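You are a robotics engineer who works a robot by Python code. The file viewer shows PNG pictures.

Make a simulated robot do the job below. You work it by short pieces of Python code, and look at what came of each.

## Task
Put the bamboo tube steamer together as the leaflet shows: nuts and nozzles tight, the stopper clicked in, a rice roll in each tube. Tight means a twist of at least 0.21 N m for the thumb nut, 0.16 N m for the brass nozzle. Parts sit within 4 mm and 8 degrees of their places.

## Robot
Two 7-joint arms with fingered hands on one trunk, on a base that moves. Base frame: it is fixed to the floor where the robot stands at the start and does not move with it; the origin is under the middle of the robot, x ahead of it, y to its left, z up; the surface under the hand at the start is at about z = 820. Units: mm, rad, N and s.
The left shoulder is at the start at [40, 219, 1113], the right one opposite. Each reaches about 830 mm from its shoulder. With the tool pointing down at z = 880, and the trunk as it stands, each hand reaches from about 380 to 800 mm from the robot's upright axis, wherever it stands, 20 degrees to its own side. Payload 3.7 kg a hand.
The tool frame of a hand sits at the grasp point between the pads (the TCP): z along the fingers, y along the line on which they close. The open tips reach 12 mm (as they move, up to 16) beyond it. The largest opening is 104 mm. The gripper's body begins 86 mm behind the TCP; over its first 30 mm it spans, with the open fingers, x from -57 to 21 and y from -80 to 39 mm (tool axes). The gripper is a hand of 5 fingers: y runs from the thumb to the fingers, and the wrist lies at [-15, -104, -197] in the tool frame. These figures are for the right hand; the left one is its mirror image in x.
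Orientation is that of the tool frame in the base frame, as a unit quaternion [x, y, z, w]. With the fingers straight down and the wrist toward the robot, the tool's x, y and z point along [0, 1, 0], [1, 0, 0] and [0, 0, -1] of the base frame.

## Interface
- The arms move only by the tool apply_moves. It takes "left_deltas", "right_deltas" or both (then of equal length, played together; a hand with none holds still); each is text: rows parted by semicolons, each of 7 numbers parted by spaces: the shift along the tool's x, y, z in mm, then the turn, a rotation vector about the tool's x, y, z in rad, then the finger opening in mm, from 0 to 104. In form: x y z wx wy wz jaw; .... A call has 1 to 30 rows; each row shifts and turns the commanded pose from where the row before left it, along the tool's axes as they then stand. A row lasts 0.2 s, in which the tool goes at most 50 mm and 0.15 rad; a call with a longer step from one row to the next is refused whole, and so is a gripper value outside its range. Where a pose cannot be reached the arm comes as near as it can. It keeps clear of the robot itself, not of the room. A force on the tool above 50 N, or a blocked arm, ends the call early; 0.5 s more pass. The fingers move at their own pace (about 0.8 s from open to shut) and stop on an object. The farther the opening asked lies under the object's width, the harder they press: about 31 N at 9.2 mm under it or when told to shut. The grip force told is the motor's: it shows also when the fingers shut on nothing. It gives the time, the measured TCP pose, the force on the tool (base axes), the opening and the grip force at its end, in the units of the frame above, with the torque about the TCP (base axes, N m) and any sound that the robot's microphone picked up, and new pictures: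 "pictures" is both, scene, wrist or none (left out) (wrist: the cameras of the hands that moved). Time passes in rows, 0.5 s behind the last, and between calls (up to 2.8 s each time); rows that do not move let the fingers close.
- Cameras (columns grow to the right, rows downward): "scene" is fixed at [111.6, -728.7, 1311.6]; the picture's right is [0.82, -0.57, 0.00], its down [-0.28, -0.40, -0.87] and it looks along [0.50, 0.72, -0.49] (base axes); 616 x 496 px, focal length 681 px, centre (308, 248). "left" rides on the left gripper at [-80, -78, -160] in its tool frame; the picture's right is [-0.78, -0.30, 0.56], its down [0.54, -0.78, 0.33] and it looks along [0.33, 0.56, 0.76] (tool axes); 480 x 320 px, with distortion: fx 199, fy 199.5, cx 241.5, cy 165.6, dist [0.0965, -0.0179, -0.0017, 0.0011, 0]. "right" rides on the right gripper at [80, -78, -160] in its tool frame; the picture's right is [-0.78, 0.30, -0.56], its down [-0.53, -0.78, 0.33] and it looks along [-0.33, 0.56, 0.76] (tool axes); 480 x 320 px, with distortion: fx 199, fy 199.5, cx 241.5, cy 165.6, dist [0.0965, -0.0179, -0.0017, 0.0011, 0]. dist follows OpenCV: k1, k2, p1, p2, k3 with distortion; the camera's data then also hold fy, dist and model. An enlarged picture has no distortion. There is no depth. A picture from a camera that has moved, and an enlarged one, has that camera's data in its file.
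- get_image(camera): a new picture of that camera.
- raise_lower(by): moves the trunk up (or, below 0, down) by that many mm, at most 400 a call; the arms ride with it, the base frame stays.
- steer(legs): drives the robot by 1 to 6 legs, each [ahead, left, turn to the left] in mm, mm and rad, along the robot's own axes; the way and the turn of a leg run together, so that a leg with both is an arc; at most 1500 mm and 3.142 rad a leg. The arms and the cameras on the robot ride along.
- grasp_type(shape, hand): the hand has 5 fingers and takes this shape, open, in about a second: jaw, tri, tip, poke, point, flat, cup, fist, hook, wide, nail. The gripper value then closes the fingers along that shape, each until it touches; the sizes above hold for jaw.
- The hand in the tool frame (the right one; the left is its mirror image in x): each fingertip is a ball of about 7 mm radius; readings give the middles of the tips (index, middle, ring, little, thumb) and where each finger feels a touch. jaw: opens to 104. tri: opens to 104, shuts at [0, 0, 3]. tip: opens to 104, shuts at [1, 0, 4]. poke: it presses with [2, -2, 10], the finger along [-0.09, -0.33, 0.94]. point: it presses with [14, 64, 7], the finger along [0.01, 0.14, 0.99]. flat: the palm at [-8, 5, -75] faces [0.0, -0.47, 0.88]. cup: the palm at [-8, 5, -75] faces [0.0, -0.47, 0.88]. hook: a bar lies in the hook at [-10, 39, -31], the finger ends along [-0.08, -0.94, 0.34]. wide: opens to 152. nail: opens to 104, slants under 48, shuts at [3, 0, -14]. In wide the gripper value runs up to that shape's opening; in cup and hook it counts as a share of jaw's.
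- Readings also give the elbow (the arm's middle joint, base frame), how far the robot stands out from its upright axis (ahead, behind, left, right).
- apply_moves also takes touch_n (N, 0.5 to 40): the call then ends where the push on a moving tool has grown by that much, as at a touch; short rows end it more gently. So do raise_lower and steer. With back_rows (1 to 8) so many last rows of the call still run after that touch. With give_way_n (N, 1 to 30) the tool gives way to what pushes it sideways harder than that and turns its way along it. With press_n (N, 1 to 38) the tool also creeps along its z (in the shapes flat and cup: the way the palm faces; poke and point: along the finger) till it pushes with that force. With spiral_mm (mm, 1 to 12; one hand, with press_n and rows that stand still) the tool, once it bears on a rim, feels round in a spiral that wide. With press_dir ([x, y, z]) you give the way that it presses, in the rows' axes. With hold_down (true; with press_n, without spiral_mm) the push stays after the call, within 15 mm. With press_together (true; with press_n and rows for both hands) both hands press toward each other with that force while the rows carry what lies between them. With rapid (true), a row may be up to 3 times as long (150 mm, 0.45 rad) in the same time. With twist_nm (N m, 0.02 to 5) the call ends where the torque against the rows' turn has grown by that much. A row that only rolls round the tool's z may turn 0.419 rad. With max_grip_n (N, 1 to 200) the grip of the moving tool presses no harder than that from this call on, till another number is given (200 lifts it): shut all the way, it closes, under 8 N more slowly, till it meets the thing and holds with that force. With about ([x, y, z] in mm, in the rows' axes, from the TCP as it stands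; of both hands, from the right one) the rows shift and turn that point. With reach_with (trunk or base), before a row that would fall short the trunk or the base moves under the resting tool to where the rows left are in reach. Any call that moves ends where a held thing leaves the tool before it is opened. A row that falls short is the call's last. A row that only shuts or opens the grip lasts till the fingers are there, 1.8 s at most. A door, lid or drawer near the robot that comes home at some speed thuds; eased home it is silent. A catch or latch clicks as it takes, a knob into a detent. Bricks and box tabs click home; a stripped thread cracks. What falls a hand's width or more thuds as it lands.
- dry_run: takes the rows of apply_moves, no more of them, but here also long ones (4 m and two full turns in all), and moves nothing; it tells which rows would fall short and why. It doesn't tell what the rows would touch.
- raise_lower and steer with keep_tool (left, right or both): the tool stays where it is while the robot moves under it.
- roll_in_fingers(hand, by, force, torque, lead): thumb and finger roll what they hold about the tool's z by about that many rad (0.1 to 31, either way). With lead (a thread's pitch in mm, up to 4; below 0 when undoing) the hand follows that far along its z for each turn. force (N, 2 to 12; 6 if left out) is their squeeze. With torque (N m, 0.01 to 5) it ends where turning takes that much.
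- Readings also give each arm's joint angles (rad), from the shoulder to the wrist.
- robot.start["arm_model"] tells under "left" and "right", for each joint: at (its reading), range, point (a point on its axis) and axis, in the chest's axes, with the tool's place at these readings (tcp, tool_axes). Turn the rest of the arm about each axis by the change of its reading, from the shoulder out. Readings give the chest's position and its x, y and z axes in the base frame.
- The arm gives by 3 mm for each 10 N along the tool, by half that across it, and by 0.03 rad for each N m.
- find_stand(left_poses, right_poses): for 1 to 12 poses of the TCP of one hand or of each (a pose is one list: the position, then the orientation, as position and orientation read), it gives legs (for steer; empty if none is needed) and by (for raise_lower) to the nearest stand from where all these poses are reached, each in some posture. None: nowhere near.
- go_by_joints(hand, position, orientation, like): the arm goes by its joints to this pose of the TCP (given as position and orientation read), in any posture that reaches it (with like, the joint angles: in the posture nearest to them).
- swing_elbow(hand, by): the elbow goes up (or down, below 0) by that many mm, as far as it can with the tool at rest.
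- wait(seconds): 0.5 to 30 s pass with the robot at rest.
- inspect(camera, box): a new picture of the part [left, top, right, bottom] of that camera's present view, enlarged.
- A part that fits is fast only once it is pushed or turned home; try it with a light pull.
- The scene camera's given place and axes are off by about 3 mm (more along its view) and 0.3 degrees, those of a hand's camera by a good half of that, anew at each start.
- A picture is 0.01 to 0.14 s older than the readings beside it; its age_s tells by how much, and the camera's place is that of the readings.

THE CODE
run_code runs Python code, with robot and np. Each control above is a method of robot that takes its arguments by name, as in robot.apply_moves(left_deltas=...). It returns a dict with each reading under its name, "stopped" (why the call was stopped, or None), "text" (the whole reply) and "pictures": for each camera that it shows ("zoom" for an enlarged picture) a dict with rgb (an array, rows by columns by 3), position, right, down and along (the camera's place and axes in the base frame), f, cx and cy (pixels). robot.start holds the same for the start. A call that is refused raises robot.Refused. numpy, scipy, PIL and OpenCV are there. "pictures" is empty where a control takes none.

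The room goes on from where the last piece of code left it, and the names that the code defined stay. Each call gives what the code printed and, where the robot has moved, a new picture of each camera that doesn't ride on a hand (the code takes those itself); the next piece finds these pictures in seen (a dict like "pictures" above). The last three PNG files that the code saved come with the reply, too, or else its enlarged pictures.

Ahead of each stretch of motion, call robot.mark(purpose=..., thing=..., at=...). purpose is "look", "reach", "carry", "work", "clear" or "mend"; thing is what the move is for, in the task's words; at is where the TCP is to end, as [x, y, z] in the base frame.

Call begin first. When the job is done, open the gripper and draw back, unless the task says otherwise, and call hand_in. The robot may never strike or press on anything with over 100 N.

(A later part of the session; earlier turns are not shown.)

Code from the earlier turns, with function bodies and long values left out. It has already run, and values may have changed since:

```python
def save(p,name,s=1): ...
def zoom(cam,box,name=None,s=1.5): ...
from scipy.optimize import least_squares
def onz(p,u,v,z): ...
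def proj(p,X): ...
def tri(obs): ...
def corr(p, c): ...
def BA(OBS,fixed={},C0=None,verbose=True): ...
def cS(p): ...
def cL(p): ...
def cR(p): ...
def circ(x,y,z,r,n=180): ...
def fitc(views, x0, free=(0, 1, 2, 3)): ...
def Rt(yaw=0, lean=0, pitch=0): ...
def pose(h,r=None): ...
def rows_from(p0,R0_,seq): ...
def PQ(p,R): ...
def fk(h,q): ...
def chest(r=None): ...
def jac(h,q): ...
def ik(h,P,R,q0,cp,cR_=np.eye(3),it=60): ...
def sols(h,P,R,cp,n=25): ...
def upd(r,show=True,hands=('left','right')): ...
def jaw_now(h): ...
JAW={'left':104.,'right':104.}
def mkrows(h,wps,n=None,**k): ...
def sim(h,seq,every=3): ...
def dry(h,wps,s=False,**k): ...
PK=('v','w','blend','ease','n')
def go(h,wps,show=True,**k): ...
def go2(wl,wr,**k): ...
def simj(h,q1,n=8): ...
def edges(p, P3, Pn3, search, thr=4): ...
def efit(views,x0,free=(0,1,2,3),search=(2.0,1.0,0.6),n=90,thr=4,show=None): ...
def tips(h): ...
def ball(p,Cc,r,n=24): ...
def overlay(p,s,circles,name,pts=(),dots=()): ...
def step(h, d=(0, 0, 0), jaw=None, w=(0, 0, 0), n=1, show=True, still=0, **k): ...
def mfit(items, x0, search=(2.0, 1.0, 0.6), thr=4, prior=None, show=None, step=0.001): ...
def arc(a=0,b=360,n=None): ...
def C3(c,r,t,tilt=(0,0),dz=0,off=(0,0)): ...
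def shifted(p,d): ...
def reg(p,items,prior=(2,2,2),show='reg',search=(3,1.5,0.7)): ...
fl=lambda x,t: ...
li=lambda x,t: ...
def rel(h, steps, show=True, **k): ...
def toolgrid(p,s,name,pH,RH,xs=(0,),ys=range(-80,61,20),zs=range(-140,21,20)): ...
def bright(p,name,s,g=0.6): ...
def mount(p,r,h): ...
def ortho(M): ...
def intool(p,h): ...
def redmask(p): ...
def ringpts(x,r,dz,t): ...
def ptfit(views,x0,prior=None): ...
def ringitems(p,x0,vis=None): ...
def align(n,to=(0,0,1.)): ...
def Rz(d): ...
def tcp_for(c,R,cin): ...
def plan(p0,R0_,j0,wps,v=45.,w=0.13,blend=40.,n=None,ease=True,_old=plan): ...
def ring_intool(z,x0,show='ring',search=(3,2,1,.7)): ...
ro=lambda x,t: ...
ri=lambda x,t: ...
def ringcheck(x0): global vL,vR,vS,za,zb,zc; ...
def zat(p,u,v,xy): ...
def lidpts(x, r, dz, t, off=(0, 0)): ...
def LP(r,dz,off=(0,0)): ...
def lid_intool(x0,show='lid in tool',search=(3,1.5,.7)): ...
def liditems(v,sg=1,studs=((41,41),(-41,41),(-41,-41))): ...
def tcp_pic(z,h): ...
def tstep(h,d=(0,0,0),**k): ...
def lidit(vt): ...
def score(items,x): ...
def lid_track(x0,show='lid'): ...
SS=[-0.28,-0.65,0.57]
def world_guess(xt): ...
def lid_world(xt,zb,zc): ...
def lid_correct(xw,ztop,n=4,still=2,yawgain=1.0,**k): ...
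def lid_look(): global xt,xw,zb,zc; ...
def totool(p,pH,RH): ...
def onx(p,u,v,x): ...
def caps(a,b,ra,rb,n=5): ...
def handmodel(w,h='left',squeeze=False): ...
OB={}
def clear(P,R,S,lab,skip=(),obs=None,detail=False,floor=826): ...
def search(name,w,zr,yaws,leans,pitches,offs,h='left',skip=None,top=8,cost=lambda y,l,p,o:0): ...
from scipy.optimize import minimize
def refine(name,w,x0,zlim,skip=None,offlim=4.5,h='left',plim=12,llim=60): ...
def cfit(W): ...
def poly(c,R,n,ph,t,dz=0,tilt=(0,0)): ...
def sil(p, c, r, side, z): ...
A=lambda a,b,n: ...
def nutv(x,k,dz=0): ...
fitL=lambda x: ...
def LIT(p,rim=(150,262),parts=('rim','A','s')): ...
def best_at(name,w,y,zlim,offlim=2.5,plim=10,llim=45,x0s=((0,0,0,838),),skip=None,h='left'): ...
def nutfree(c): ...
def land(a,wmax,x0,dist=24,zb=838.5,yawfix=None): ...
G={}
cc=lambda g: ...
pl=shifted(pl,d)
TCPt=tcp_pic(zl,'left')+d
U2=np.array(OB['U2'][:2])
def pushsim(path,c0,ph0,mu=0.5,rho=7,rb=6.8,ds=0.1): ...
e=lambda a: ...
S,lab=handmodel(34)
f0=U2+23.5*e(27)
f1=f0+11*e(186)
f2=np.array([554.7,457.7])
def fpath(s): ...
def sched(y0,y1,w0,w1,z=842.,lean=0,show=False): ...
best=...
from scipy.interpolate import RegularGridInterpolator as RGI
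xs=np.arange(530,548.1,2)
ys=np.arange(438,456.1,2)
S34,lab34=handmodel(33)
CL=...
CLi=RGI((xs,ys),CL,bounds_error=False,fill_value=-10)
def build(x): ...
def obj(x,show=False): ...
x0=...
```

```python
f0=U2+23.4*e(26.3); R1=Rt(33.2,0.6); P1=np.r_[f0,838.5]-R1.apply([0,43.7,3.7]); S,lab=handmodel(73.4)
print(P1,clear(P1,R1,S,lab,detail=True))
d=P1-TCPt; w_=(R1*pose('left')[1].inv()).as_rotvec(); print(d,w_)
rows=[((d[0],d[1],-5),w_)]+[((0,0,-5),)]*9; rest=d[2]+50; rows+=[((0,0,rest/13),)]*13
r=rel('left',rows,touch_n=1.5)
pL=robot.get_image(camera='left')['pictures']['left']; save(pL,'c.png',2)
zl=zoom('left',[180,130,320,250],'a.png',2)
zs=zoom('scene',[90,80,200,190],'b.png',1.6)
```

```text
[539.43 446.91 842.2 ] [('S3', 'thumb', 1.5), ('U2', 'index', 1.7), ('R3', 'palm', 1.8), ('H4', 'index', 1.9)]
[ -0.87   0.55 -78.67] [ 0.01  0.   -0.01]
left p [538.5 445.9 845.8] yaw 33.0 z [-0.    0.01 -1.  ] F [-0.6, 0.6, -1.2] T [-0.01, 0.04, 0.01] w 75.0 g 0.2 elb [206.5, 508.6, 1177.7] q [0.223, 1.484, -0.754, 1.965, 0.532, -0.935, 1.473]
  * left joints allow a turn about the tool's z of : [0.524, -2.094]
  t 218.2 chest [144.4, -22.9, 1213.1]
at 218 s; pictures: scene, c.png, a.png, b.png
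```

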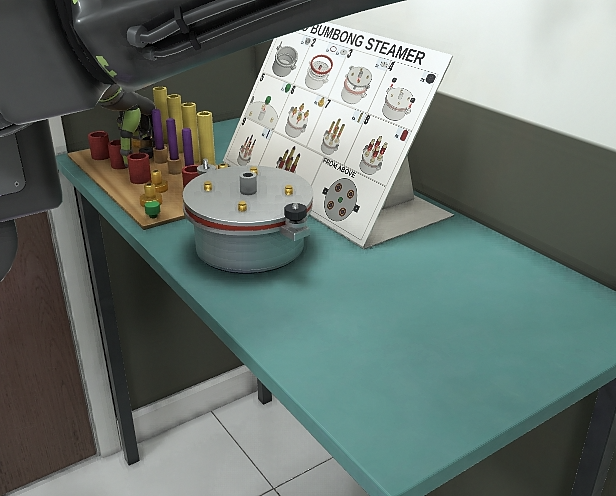

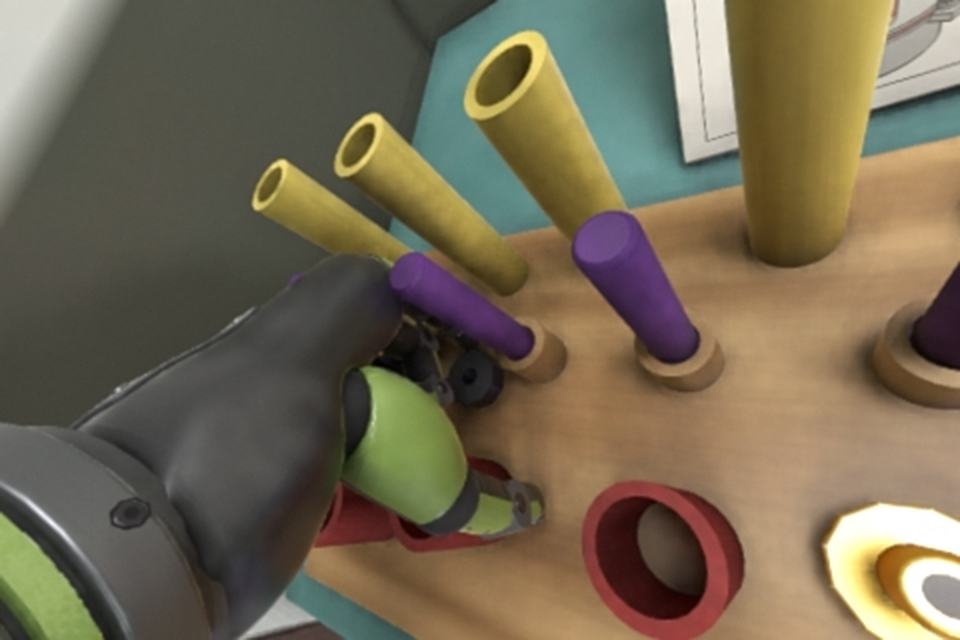

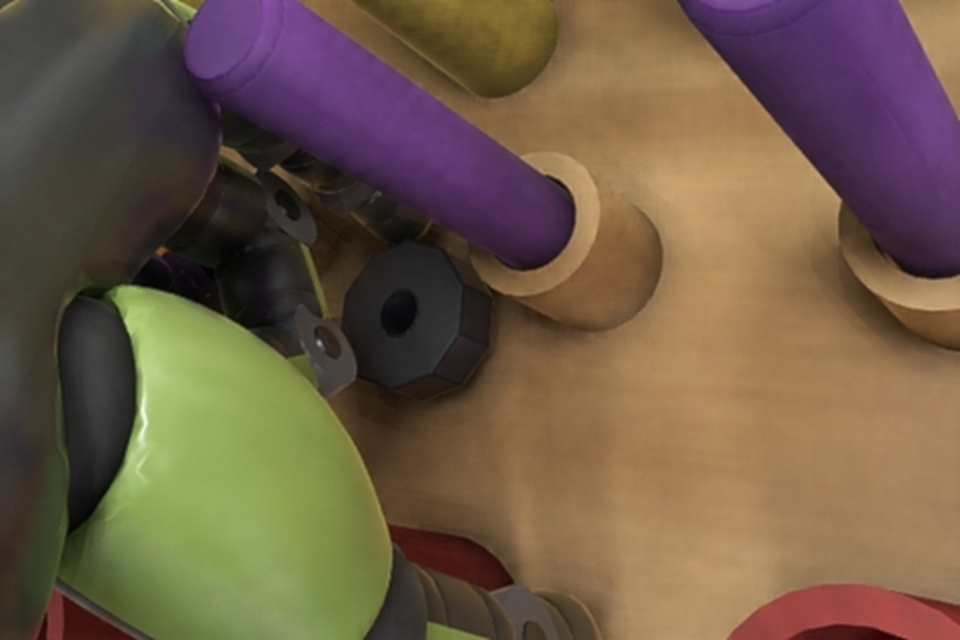

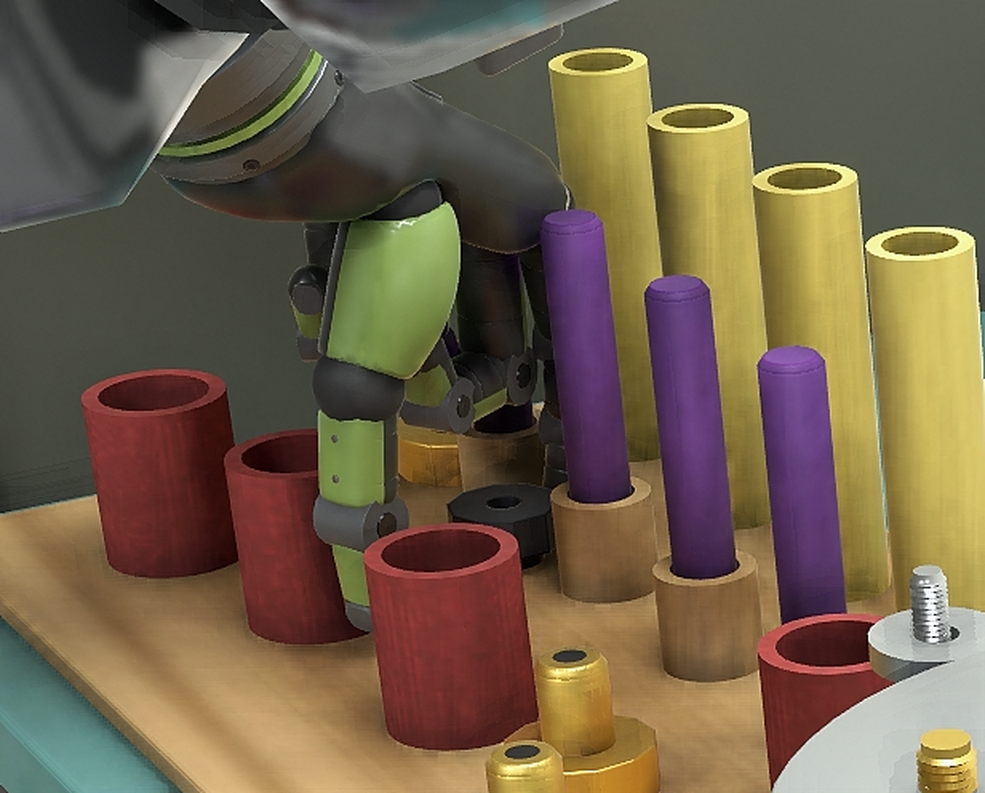

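```python
ps=shifted(cS(zs),SS)
print(tri([(pl,437/2,141/2),(ps,571/1.6,219/1.6)]), onz(ps,571/1.6,219/1.6,926.6), onz(ps,504/1.6,503/1.6,843.2))
def regL(zs_,pf_,items,show='reg',prior=(2.5,2.5,2.5)):
    it=[]
    for pic,n,arc_ in items:
        o=OB[n]; it.append(((lambda x,pic=pic:shifted(pic,x)),(lambda x,t,o=o:C3((o[0],o[1],o[3]),o[2],t)),A(*arc_,50)))
    return mfit(it,[0,0,0.],search=(3,1.5,.8),prior=prior,show=show)
pf=cL(pL); pz=cL(zl)
d=regL(None,None,[(pf,'T2',(0,355)),(pf,'T3',(0,355)),(pf,'T4',(0,355)),(pf,'S2',(0,355)),(pz,'H3',(190,360))])
TCPt=tcp_pic(zl,'left')+d; print(TCPt,tcp_pic(pL,'left')+d, onz(shifted(pz,d),399/2,311/2,843.2))
```

```text
(array([568.15, 428.39, 926.43]), array([0.35, 0.35])) [568.31 427.83 926.6 ] [553.76 460.18 843.2 ]
reg [ 1.15 -1.07 -0.89] [(22, 0.26), (27, 0.36), (29, 0.44), (14, 0.21), (27, 0.27)]
[543.28 444.11 843.9 ] [543.28 444.11 843.9 ] [558.27 458.75 843.2 ]
at 218 s; pictures: none, as the robot has not moved
```

```python
def regp(obs,prior=3.0,show=True):
    # obs: (picture,(u,v),X)
    def res(d):
        r=[(proj(shifted(p,d),X)[0]-np.array(uv))*np.linalg.norm(np.array(X)-p['position'])/p['f'] for p,uv,X in obs]
        return np.r_[np.concatenate(r),d/prior*0.3]
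    s=least_squares(res,[0,0,0.]); 
    if show: print('regp',s.x,np.abs(s.fun[:-3]).round(2))
    return s.x
T=lambda n:(OB[n][0],OB[n][1],OB[n][3])
d=regp([(pf,(270/2,186/2),T('T4')),(pf,(357/2,146/2),T('T3')),(pf,(503/2,76/2),T('T2')),(pf,(604/2,238/2),T('R2')),(pf,(657/2,555/2),T('S2')),(pz,(399/2,311/2),(555,460.5,843.2))])
print(tcp_pic(zl,'left'),tcp_pic(zl,'left')+d)
pf2=shifted(pf,d); pz2=shifted(pz,d); TCPt=tcp_pic(zl,'left')+d
cir=[(OB[n][0],OB[n][1],OB[n][3],OB[n][2]) for n in('T2','T3','T4','S2','H2','H3','R2','R3','U2')]
overlay(pf2,2,cir,'a.png'); overlay(pz2,2,cir,'c.png')
S,lab=handmodel(73); Rl=pose('left')[1]; Wd=Rl.apply(S[:,:3])+TCPt; sel=np.isin(lab,['thumb'])
overlay(ps,1.6,cir,'b.png',dots=[ball(ps,w_,r_,10) for w_,r_ in zip(Wd[sel][::2],S[sel,3][::2])])
```

```text
regp [-2.33  1.74 -0.82] [0.22 0.71 0.79 0.38 0.62 0.23 0.47 0.72 2.2  0.86 0.92 0.15]
[542.13 445.18 844.79] [539.8  446.91 843.96]
at 218 s; pictures: a.png, c.png, b.png
```

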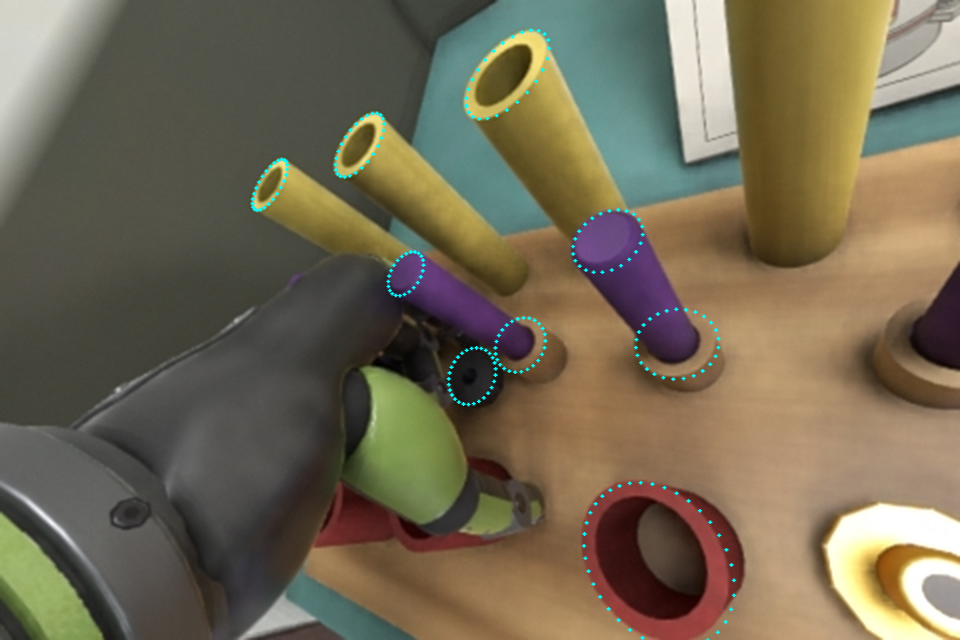

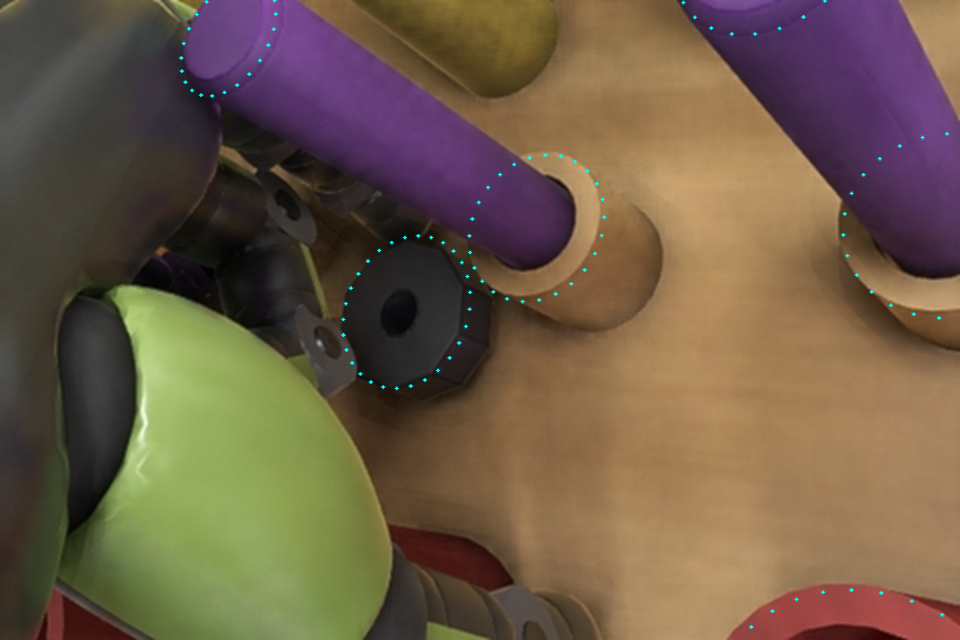

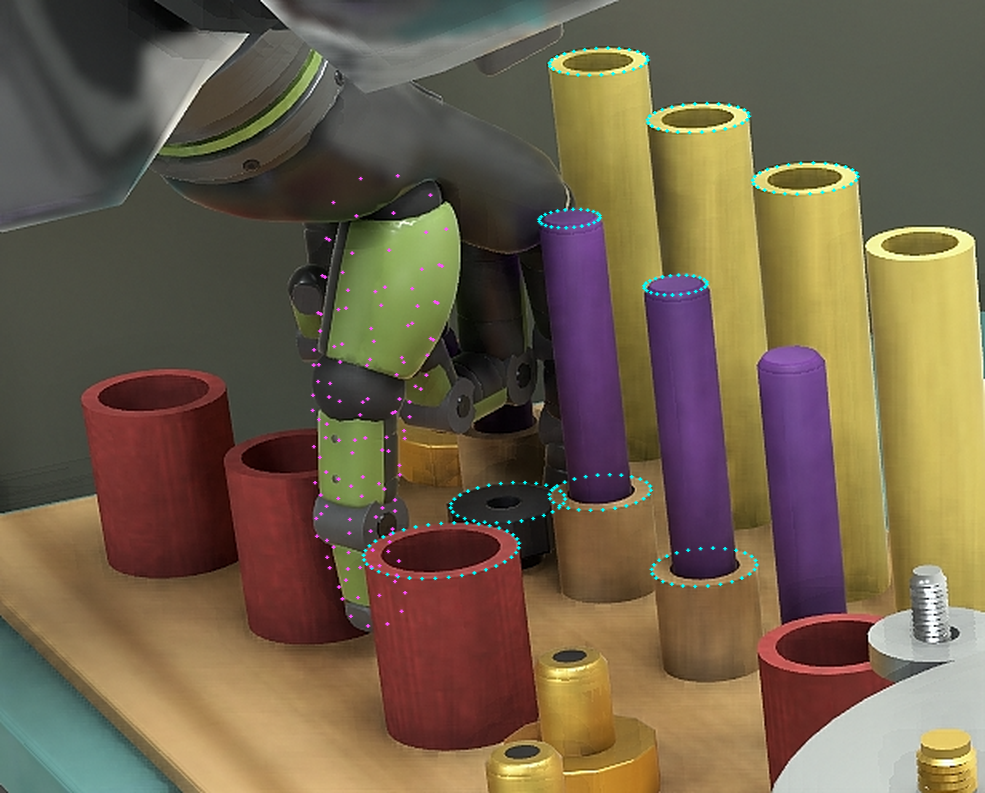

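```python
dv=12*e(207)/6
robot.mark(purpose='reach',thing='second thumb nut (slide it free, then pinch)',at=[533,448,842])
rows=[((dv[0],dv[1],-0.8 if i==0 else 0),None,72-4*(i+1)) for i in range(6)]
r=rel('left',rows,touch_n=4)
print(r['left_fingertips'])
pL=robot.get_image(camera='left')['pictures']['left']; save(pL,'c.png',2)
zl=zoom('left',[190,140,310,250],'a.png',2)
zs=zoom('scene',[90,80,200,190],'b.png',1.6)
```

```text
left p [529.9 439.9 844.9] yaw 33.0 z [-0.    0.01 -1.  ] F [-0.3, -0.9, 0.5] T [0.02, -0.01, 0.0] w 49.3 g 4.2 elb [204.5, 511.1, 1185.9] q [0.199, 1.51, -0.766, 2.007, 0.501, -0.934, 1.531]
  * left joints allow a turn about the tool's z of : [0.524, -2.094]
  t 219.9 chest [144.3, -23.0, 1213.1]
[[-0.7, 28.9, 4.3], [8.7, -4.0, -47.7], [24.3, -6.9, -57.1], [36.3, -7.8, -62.7], [0.3, -34.6, 2.7]]
at 220 s; pictures: scene, c.png, a.png, b.png
```

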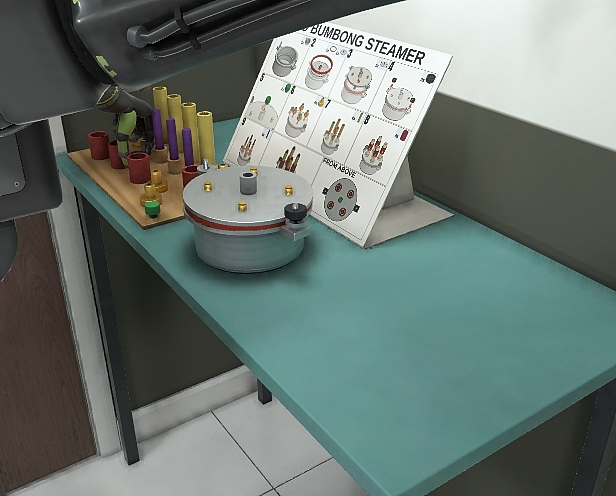

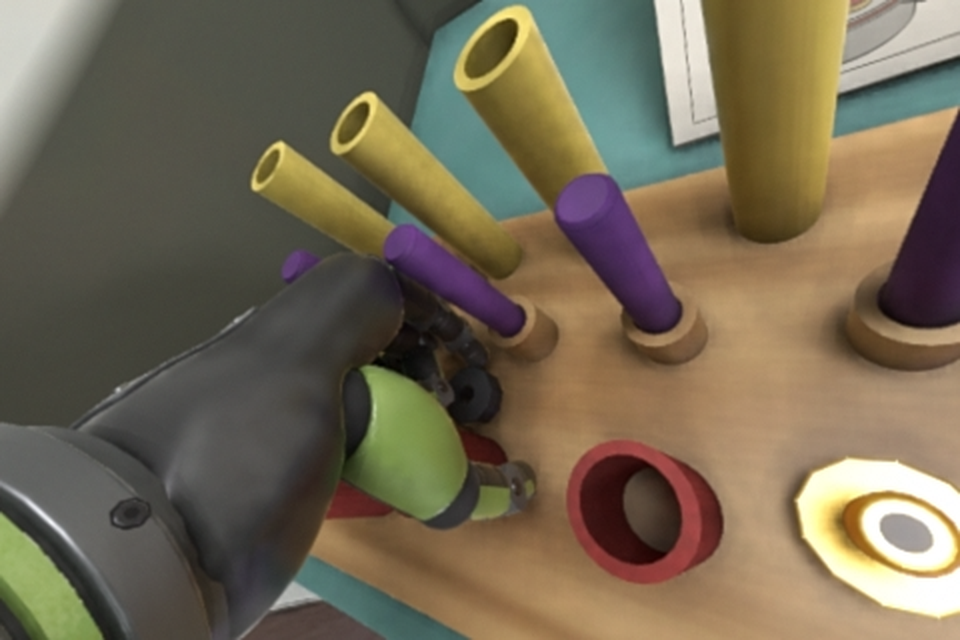

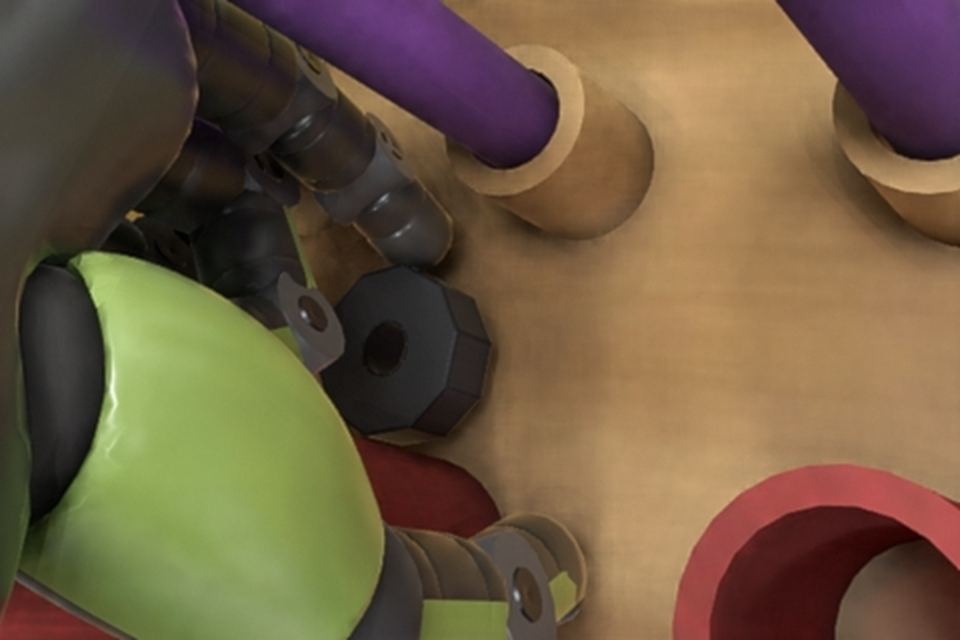

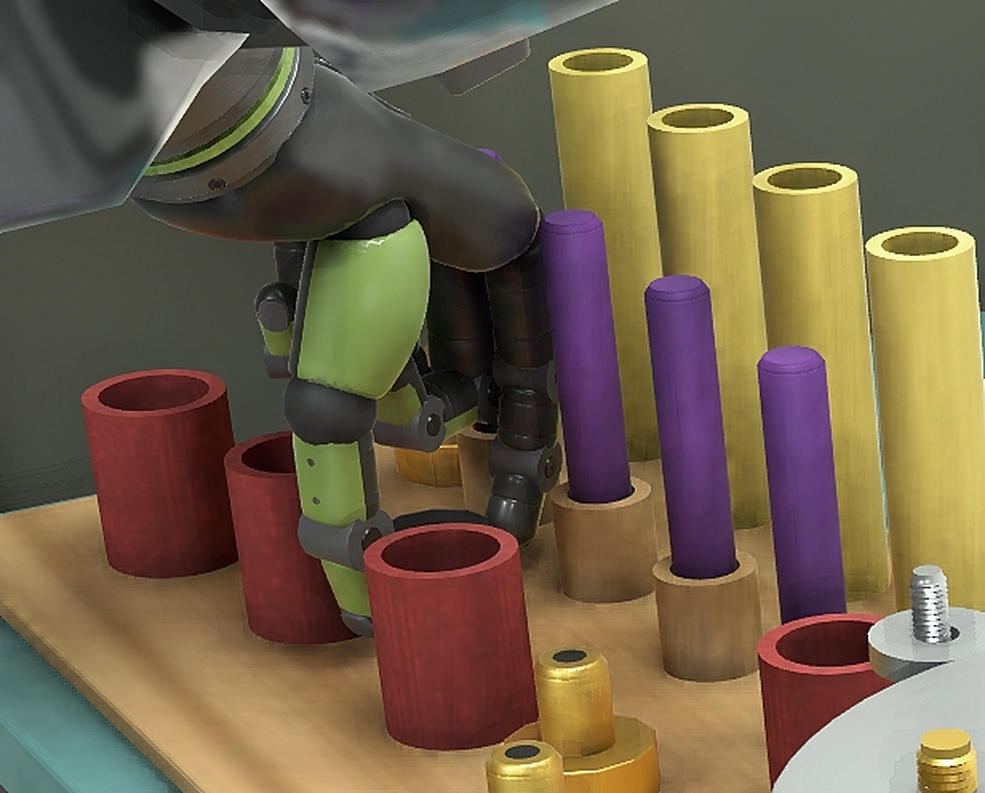

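```python
zl=zoom('left',[190,140,310,250],'a.png',2); pL=robot.get_image(camera='left')['pictures']['left']
pf=cL(pL); pz=cL(zl)
d=regp([(pf,(269/2,168/2),T('T4')),(pf,(354/2,124/2),T('T3')),(pf,(493/2,48/2),T('T2')),(pf,(585/2,201/2),T('R2')),(pf,(630/2,511/2),T('S2'))])
pz2=shifted(pz,d); TCPt=tcp_pic(zl,'left')+d; print(TCPt)
V=np.array([(366,274),(403,265),(439,285),(458,329),(447,384),(412,427),(367,437),(327,378),(333,312)])/2
W=np.array([onz(pz2,u,v,843) for u,v in V]); c,r_=cfit(W[:7]); print(c,r_,np.degrees(np.arctan2(W[:,1]-c[1],W[:,0]-c[0]))%36,onz(pz2,384/2,349/2,843))
print('tool',onz(cL(intool(zl,'left')),384/2,349/2,TCPt[2]-843))
cN=onz(pz2,384/2,349/2,843)[:2]; OB['U2']=(*cN,14.9,843); print('free',nutfree(cN))
for y in (40,46,52,58,64,70,76,82): best_at('U2',33,y,(835,839.5),offlim=0.7,plim=3,llim=8)
overlay(pz2,2,[(*cN,843,14.9),(*T('H3'),13),(*T('S2'),18.5),(*OB['S3'][:2],826,18.5)],'a.png')
```

```text
regp [-0.29  1.8  -1.11] [0.39 0.65 0.1  0.01 0.05 0.56 0.21 0.32 0.2  0.22]
[529.47 441.74 842.74]
[532.34 454.29] 14.82503933519942 [29.29 33.85 34.44 35.21 35.63 35.15 34.99  9.22 30.21] [532.39 454.44 843.  ]
tool [ 9.    9.3  -0.26]
free 1.9118952127327802
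40 [  8.    3.   -0.7 838.2] [533.3 453.7 841.4] [('S3', 'thumb', -5.6), ('H4', 'index', -1.5), ('R4', 'middle', 0.3), ('R3', 'palm', 1.2)]
46 [  8.    2.7  -0.7 838.2] [533.3 453.7 841.5] [('S3', 'thumb', -3.1), ('H4', 'index', -3.1), ('R4', 'index', -1.9), ('R3', 'palm', 2.0)]
52 [  6.   -3.   -0.5 838.4] [533.  453.8 841.6] [('R4', 'index', -1.1), ('S3', 'thumb', -1.1), ('H4', 'index', -1.0), ('floor', 'thumb', 5.6)]
58 [  0.3  -3.    0.7 838.4] [531.7 454.7 841.7] [('R4', 'index', 0.2), ('S3', 'ring', 0.3), ('H4', 'index', 0.6), ('floor', 'thumb', 5.6)]
64 [  2.   -2.1   0.7 838.7] [531.8 454.6 842. ] [('S3', 'ring', 1.3), ('R4', 'index', 1.3), ('H4', 'index', 1.9), ('floor', 'thumb', 6.3)]
70 [  4.8  -2.    0.7 838.7] [532.  454.5 842. ] [('S3', 'ring', 2.0), ('R4', 'index', 2.0), ('H4', 'index', 3.5), ('floor', 'thumb', 6.4)]
76 [  4.1  -0.1   0.7 839.5] [531.9 454.5 842.7] [('S3', 'ring', 2.2), ('R4', 'index', 2.2), ('H4', 'index', 6.2), ('floor', 'thumb', 7.9)]
82 [  7.1  -1.9   0.7 838.8] [532.1 454.4 842. ] [('R4', 'index', 2.2), ('S3', 'ring', 2.3), ('R3', 'palm', 2.5), ('floor', 'thumb', 6.4)]
at 220 s; pictures: a.png
```

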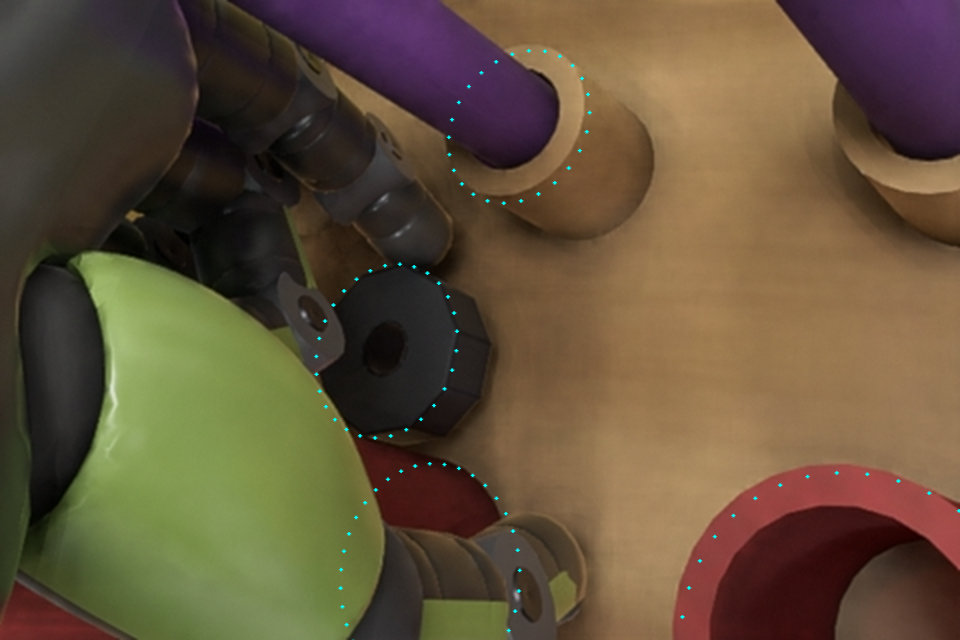

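```python
for y in (85,88): Pg,Rg=best_at('U2',34,y,(835,839.5),offlim=0.5,plim=1.5,llim=10)
Pg,Rg=best_at('U2',34,85,(835,839.5),offlim=0.5,plim=1.5,llim=10)
def pathclear(P0,R0,w0,wps,skip=(),h='left',show=True,**k):
    seq=plan(np.array(P0),R0,w0,wps,**k); out=[]
    for P,R,w in seq:
        S,lab=handmodel(w+1,h); cl=clear(P,R,S,lab,skip,detail=True); out.append(cl[0][2])
        if show: print(P.round(1),'yaw %.0f'%np.degrees(np.arctan2(*R.apply([0,1,0])[[1,0]])),round(w),cl[:3])
    return seq,min(out)
Rc=pose('left')[1]
wps=[(TCPt+[0.5,0,9],Rt(35,1),48,4),((528,445,858),Rt(55,3),42,6),(Pg+[-1,0,15],Rg,36,5),(Pg,Rg,35)]
seq,m=pathclear(TCPt,Rc,48,wps,v=8,w=0.12); print(m,len(seq))
```

```text
85 [  6.3  -0.3   0.4 839.4] [532.4 454.4 842.6] [('S3', 'ring', 2.3), ('R3', 'thumb', 2.3), ('R4', 'index', 2.3), ('floor', 'thumb', 7.7)]
88 [  5.2  -0.   -0.2 839.5] [532.9 454.4 842.8] [('R3', 'thumb', 1.7), ('S3', 'ring', 1.7), ('R4', 'index', 3.8), ('floor', 'thumb', 8.0)]
85 [  6.3  -0.3   0.4 839.4] [532.4 454.4 842.6] [('S3', 'ring', 2.3), ('R3', 'thumb', 2.3), ('R4', 'index', 2.3), ('floor', 'thumb', 7.7)]
[529.6 441.7 845.8] yaw 34 48 [('S3', 'thumb', 0.3), ('U2', 'index', 2.2), ('R3', 'palm', 3.4)]
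[529.8 442.  851.8] yaw 36 48 [('S3', 'thumb', 1.5), ('U2', 'index', 3.2), ('R3', 'palm', 4.5)]
[529.2 443.  854.3] yaw 43 46 [('U2', 'index', 3.1), ('S3', 'thumb', 3.2), ('R4', 'index', 6.6)]
[528.5 444.1 856.3] yaw 50 44 [('U2', 'index', 3.9), ('R4', 'index', 4.2), ('S3', 'thumb', 4.6)]
[528.3 445.5 857.7] yaw 56 42 [('R4', 'index', 3.1), ('U2', 'index', 5.1), ('S3', 'thumb', 5.9)]
[528.9 447.5 857.9] yaw 63 40 [('R4', 'index', 2.8), ('U2', 'index', 5.6), ('S3', 'thumb', 7.0)]
[529.6 449.5 857.8] yaw 69 39 [('R4', 'index', 3.9), ('U2', 'index', 6.3), ('S3', 'thumb', 8.3)]
[530.3 451.6 857.7] yaw 76 38 [('R4', 'index', 4.1), ('U2', 'index', 7.2), ('S3', 'thumb', 9.7)]
[531.1 453.7 857.4] yaw 83 36 [('R4', 'index', 3.5), ('U2', 'index', 8.0), ('R3', 'thumb', 8.2)]
[531.8 454.4 850.3] yaw 85 36 [('R4', 'index', 2.7), ('U2', 'index', 4.3), ('R3', 'thumb', 4.3)]
[532.2 454.4 845.2] yaw 85 35 [('R4', 'index', 2.4), ('R3', 'thumb', 3.0), ('U2', 'index', 3.4)]
[532.4 454.4 842.6] yaw 85 35 [('S3', 'ring', 2.3), ('R3', 'thumb', 2.3), ('R4', 'index', 2.3)]
0.3 12
at 220 s; pictures: none, as the robot has not moved
```

```python
def gorel(h,P0,wps,**k):
    # waypoints given in the true frame, with P0 the true place of the TCP now
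    pk={a:k.pop(a) for a in PK if a in k}; R0=pose(h)[1]
    seq=plan(np.array(P0,float),R0,JAW[h],wps,**pk)
    r=robot.apply_moves(**{h+'_deltas':rows_from(np.array(P0,float),R0,seq)},**k); JAW[h]=seq[-1][2]
    return upd(r,True,(h,))
wps=[(TCPt+[0.8,-0.3,9],Rt(36,1),48,4),((528,445,858),Rt(55,3),48,6),(Pg+[-1,0,15],Rg,36,5),(Pg+[0,0,-0.5],Rg,36)]
seq,m=pathclear(TCPt,Rc,48,wps,v=8,w=0.12,show=False); print(m,[round(s[2]) for s in seq])
r=gorel('left',TCPt,wps,v=8,w=0.12,touch_n=2.5)
print(r['left_fingertips'])
pL=robot.get_image(camera='left')['pictures']['left']; save(pL,'c.png',2)
zl=zoom('left',[205,165,285,235],'a.png',2)
zs=zoom('scene',[90,80,200,190],'b.png',1.6)
```

```text
0.6 [48, 48, 48, 48, 47, 45, 42, 39, 37, 36, 36, 36]
left p [531.5 452.5 844. ] yaw 85.1 z [-0.11  0.01 -0.99] F [0.8, 0.7, -0.4] T [-0.03, 0.01, 0.01] w 34.6 g 0.0 elb [262.5, 471.2, 1079.2] q [0.454, 1.101, -0.71, 1.789, 0.552, -1.817, 1.909]
  * left joints allow a turn about the tool's z of : [1.396, -1.222]
  t 223.1 chest [144.8, -23.3, 1212.7]
[[-0.3, 25.0, 4.5], [8.7, -4.0, -47.7], [24.3, -6.9, -57.1], [36.4, -8.4, -62.5], [0.6, -26.2, 2.9]]
at 223 s; pictures: scene, c.png, a.png, b.png
```

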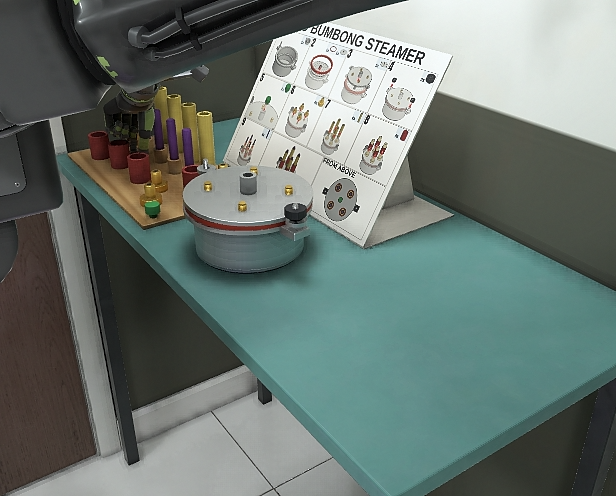

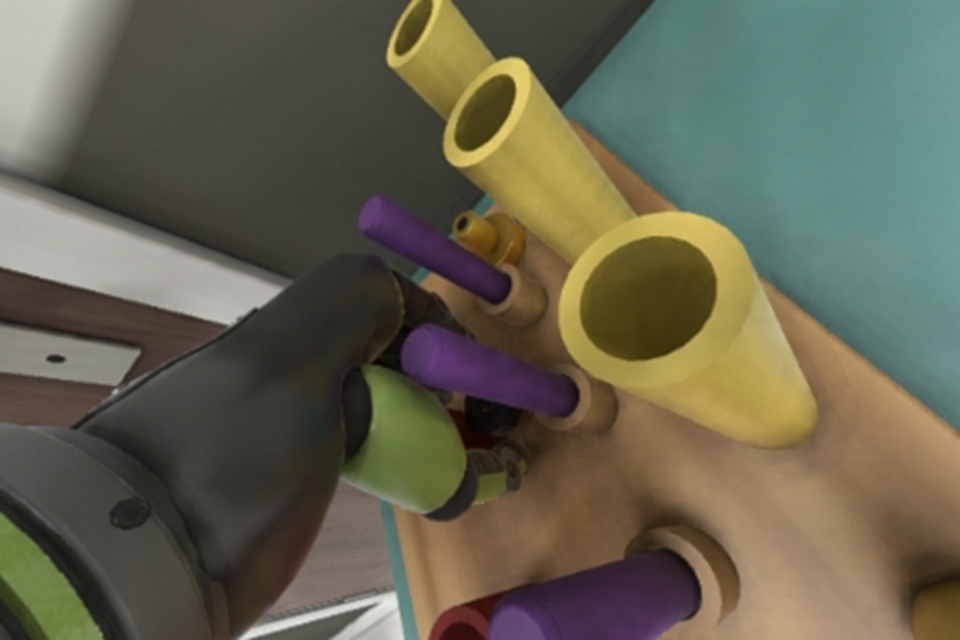

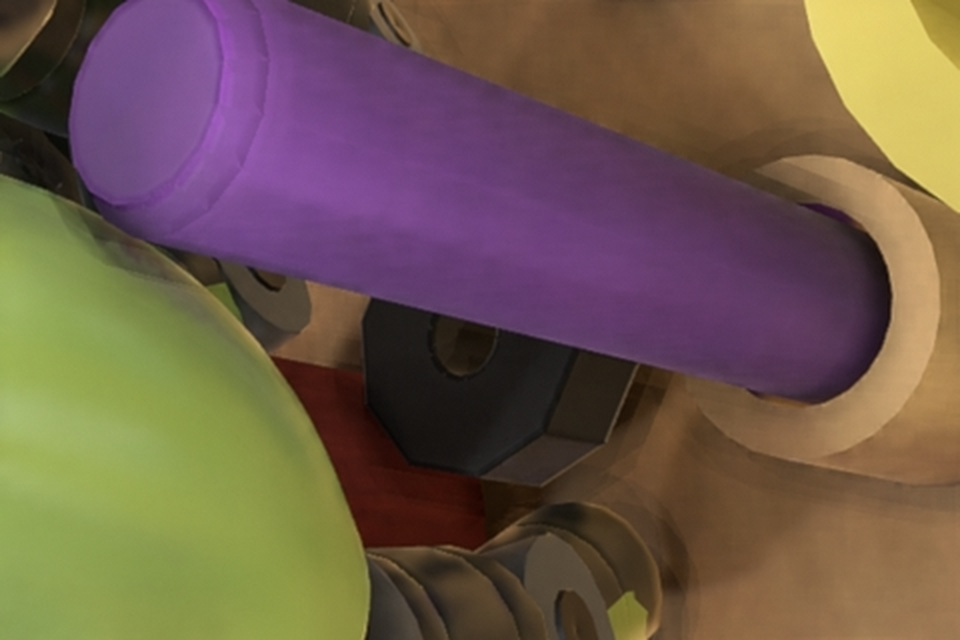

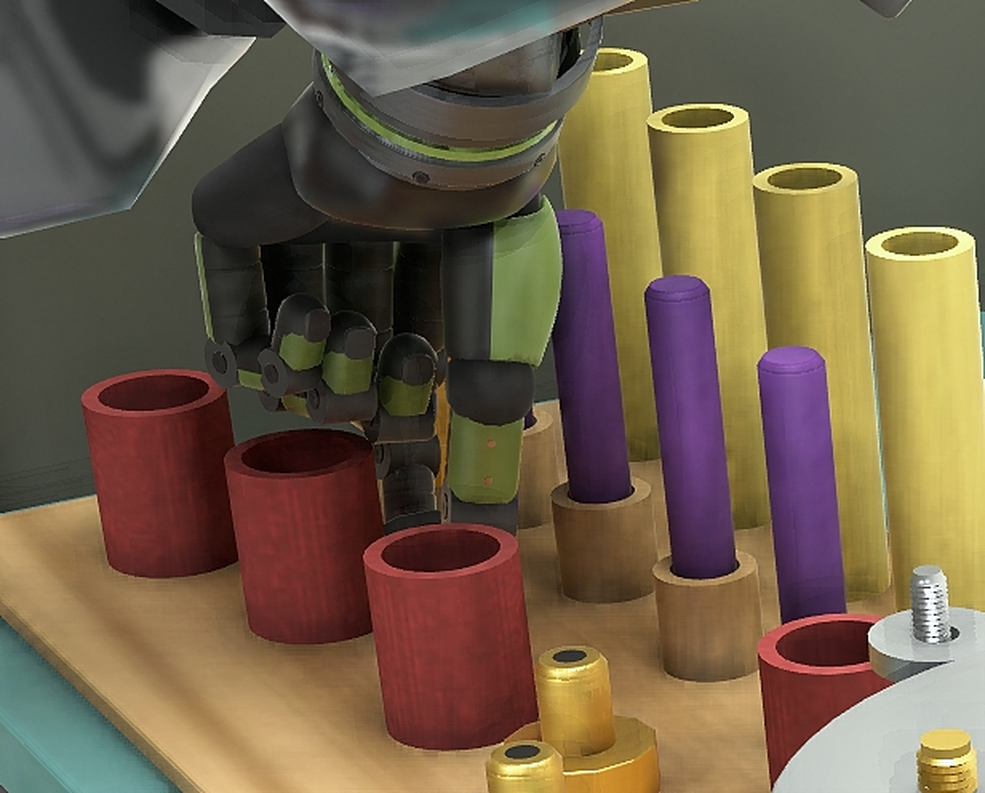

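```python
pf=cL(pL); pz=cL(zl)
d=regp([(pf,(485/2,113/2),T('T3')),(pf,(648/2,298/2),T('T2')),(pf,(370/2,218/2),T('R4')),(pz,(145/2,97/2),T('R3')),(pz,(464/2,340/2),(*cN,843))])
TCPt=tcp_pic(zl,'left')+d; print(TCPt)
pz2=shifted(pz,d); hN=onz(pz2,464/2,340/2,843); Rl=pose('left')[1]
print(hN,'nut centre at tip height in tool',Rl.inv().apply(np.r_[hN[:2],839]-TCPt))
pt=cL(intool(zl,'left')); print('top in tool',[onz(pt,464/2,340/2,z).round(1) for z in (-1.5,-0.5,0.5)])
```

```text
regp [-2.97 -0.03 -2.  ] [0.15 0.29 0.04 0.94 0.44 0.91 0.07 1.17 0.78 1.54]
[529.4  453.14 841.46]
[530.89 453.67 843.  ] nut centre at tip height in tool [-1.69  0.65  2.3 ]
top in tool [array([-1.2,  0.7, -1.5]), array([-0.7,  1.2, -0.5]), array([-0.2,  1.7,  0.5])]
at 223 s; pictures: none, as the robot has not moved
```

```python
dv=Rl.apply([-1.1,0.4,0]); dv[2]=-0.3
r=rel('left',[(dv,None,36),((0,0,0),None,36)]+[((0,0,0),None,0)]*5,max_grip_n=12)
print(r['left_fingertips'])
zl=zoom('left',[205,165,285,235],'a.png',2)
```

```text
left p [533.  452.7 843.7] yaw 85.1 z [-0.11  0.01 -0.99] F [0.5, -0.3, -0.3] T [0.01, -0.01, 0.01] w 23.0 g 7.9 elb [263.8, 471.1, 1081.3] q [0.457, 1.098, -0.712, 1.782, 0.548, -1.815, 1.906]
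  * left_mean force : [-0.01, -0.06, -0.01]
  * left_touch : [[1.6, 13.9, 4.4], None, None, None, [2.0, -15.1, 3.4]]
  * right_mean force : [-0.16, 0.09, 0.09]
  * left joints allow a turn about the tool's z of : [1.396, -1.222]
  t 225.3 chest [144.8, -23.2, 1212.7]
[[-0.6, 18.0, 3.4], [7.6, -3.9, -56.7], [24.8, -6.6, -64.0], [35.6, -6.8, -69.0], [0.2, -21.2, 3.4]]
at 225 s; pictures: scene, a.png
```

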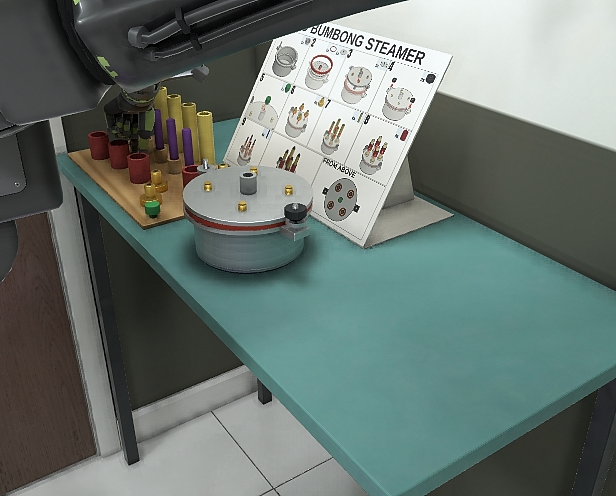

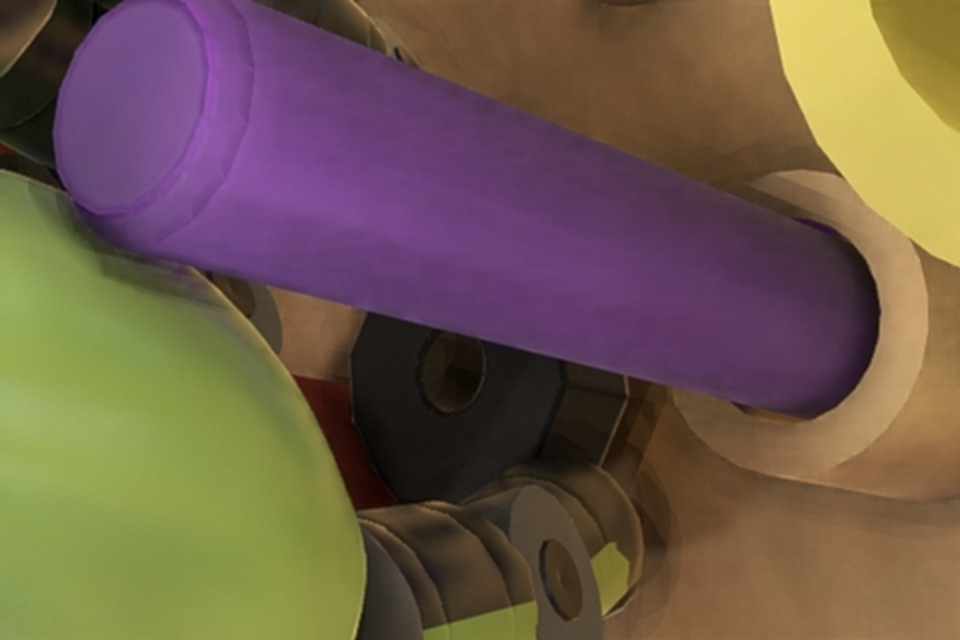

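```python
p,R=pose('left'); RA=Rz(-35-85.1)*R
wl=[(p+[-1,0,50],None,None,15),(p+[-8,-5,115],None,None,25),((530,300,975),Rz(-60)*R,None,40),((531.2,156.5,968),RA,None,10),((531.2,156.5,952),RA,None)]
dry('left',wl,s=True,v=40)
robot.mark(purpose='carry',thing='second thumb nut',at=[531,156,927])
r=go('left',wl,v=40)
print(r['left_fingertips'])
zl=zoom('left',[205,165,295,245],'a.png',2)
zs=zoom('scene',[170,115,250,195],'b.png',1.5)
```

```text
21 rows: every row is in reach
   0 [533. 453. 860.] e0.3 elb [ 266.  473. 1086.] [ 0.47  1.12 -0.7   1.81  0.57 -1.84  1.9 ]
   3 [525. 437. 960.] e0.0 elb [ 268.  490. 1135.] [ 0.68  1.25 -0.72  2.    0.76 -2.01  1.85]
   6 [527. 383. 966.] e0.0 elb [ 266.  491. 1137.] [ 0.69  1.26 -0.76  2.2   0.72 -1.91  1.67]
   9 [529. 328. 972.] e0.0 elb [ 269.  490. 1137.] [ 0.71  1.25 -0.79  2.34  0.7  -1.78  1.46]
   12 [530. 275. 974.] e0.0 elb [ 274.  488. 1133.] [ 0.72  1.23 -0.81  2.42  0.7  -1.62  1.22]
   15 [531. 222. 971.] e0.0 elb [ 283.  482. 1125.] [ 0.74  1.19 -0.85  2.44  0.75 -1.45  0.94]
   18 [531. 169. 969.] e0.0 elb [ 302.  471. 1113.] [ 0.78  1.11 -0.89  2.4   0.86 -1.3   0.61]
   20 [531. 156. 952.] e0.0 elb [ 304.  467. 1104.] [ 0.76  1.09 -0.92  2.37  0.84 -1.24  0.53]
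left p [530.7 156.5 949.6] yaw -34.9 z [ 0.07  0.1  -0.99] F [-0.8, -0.3, 0.0] T [0.0, 0.02, -0.02] w 23.6 g 11.7 elb [307.5, 465.1, 1108.7] q [0.799, 1.087, -0.976, 2.379, 0.826, -1.236, 0.557]
  * left_touch : [[-0.6, 13.8, 4.0], None, None, None, [1.2, -15.3, 3.4]]
  * left joints allow a turn about the tool's z of : [3.84, -0.873]
  t 230.1 chest [144.9, -24.6, 1212.9]
[[-1.0, 17.1, 2.8], [7.4, -3.2, -59.5], [25.2, -4.0, -65.2], [36.9, -5.4, -69.9], [-0.9, -20.3, 3.1]]
at 230 s; pictures: scene, a.png, b.png
```

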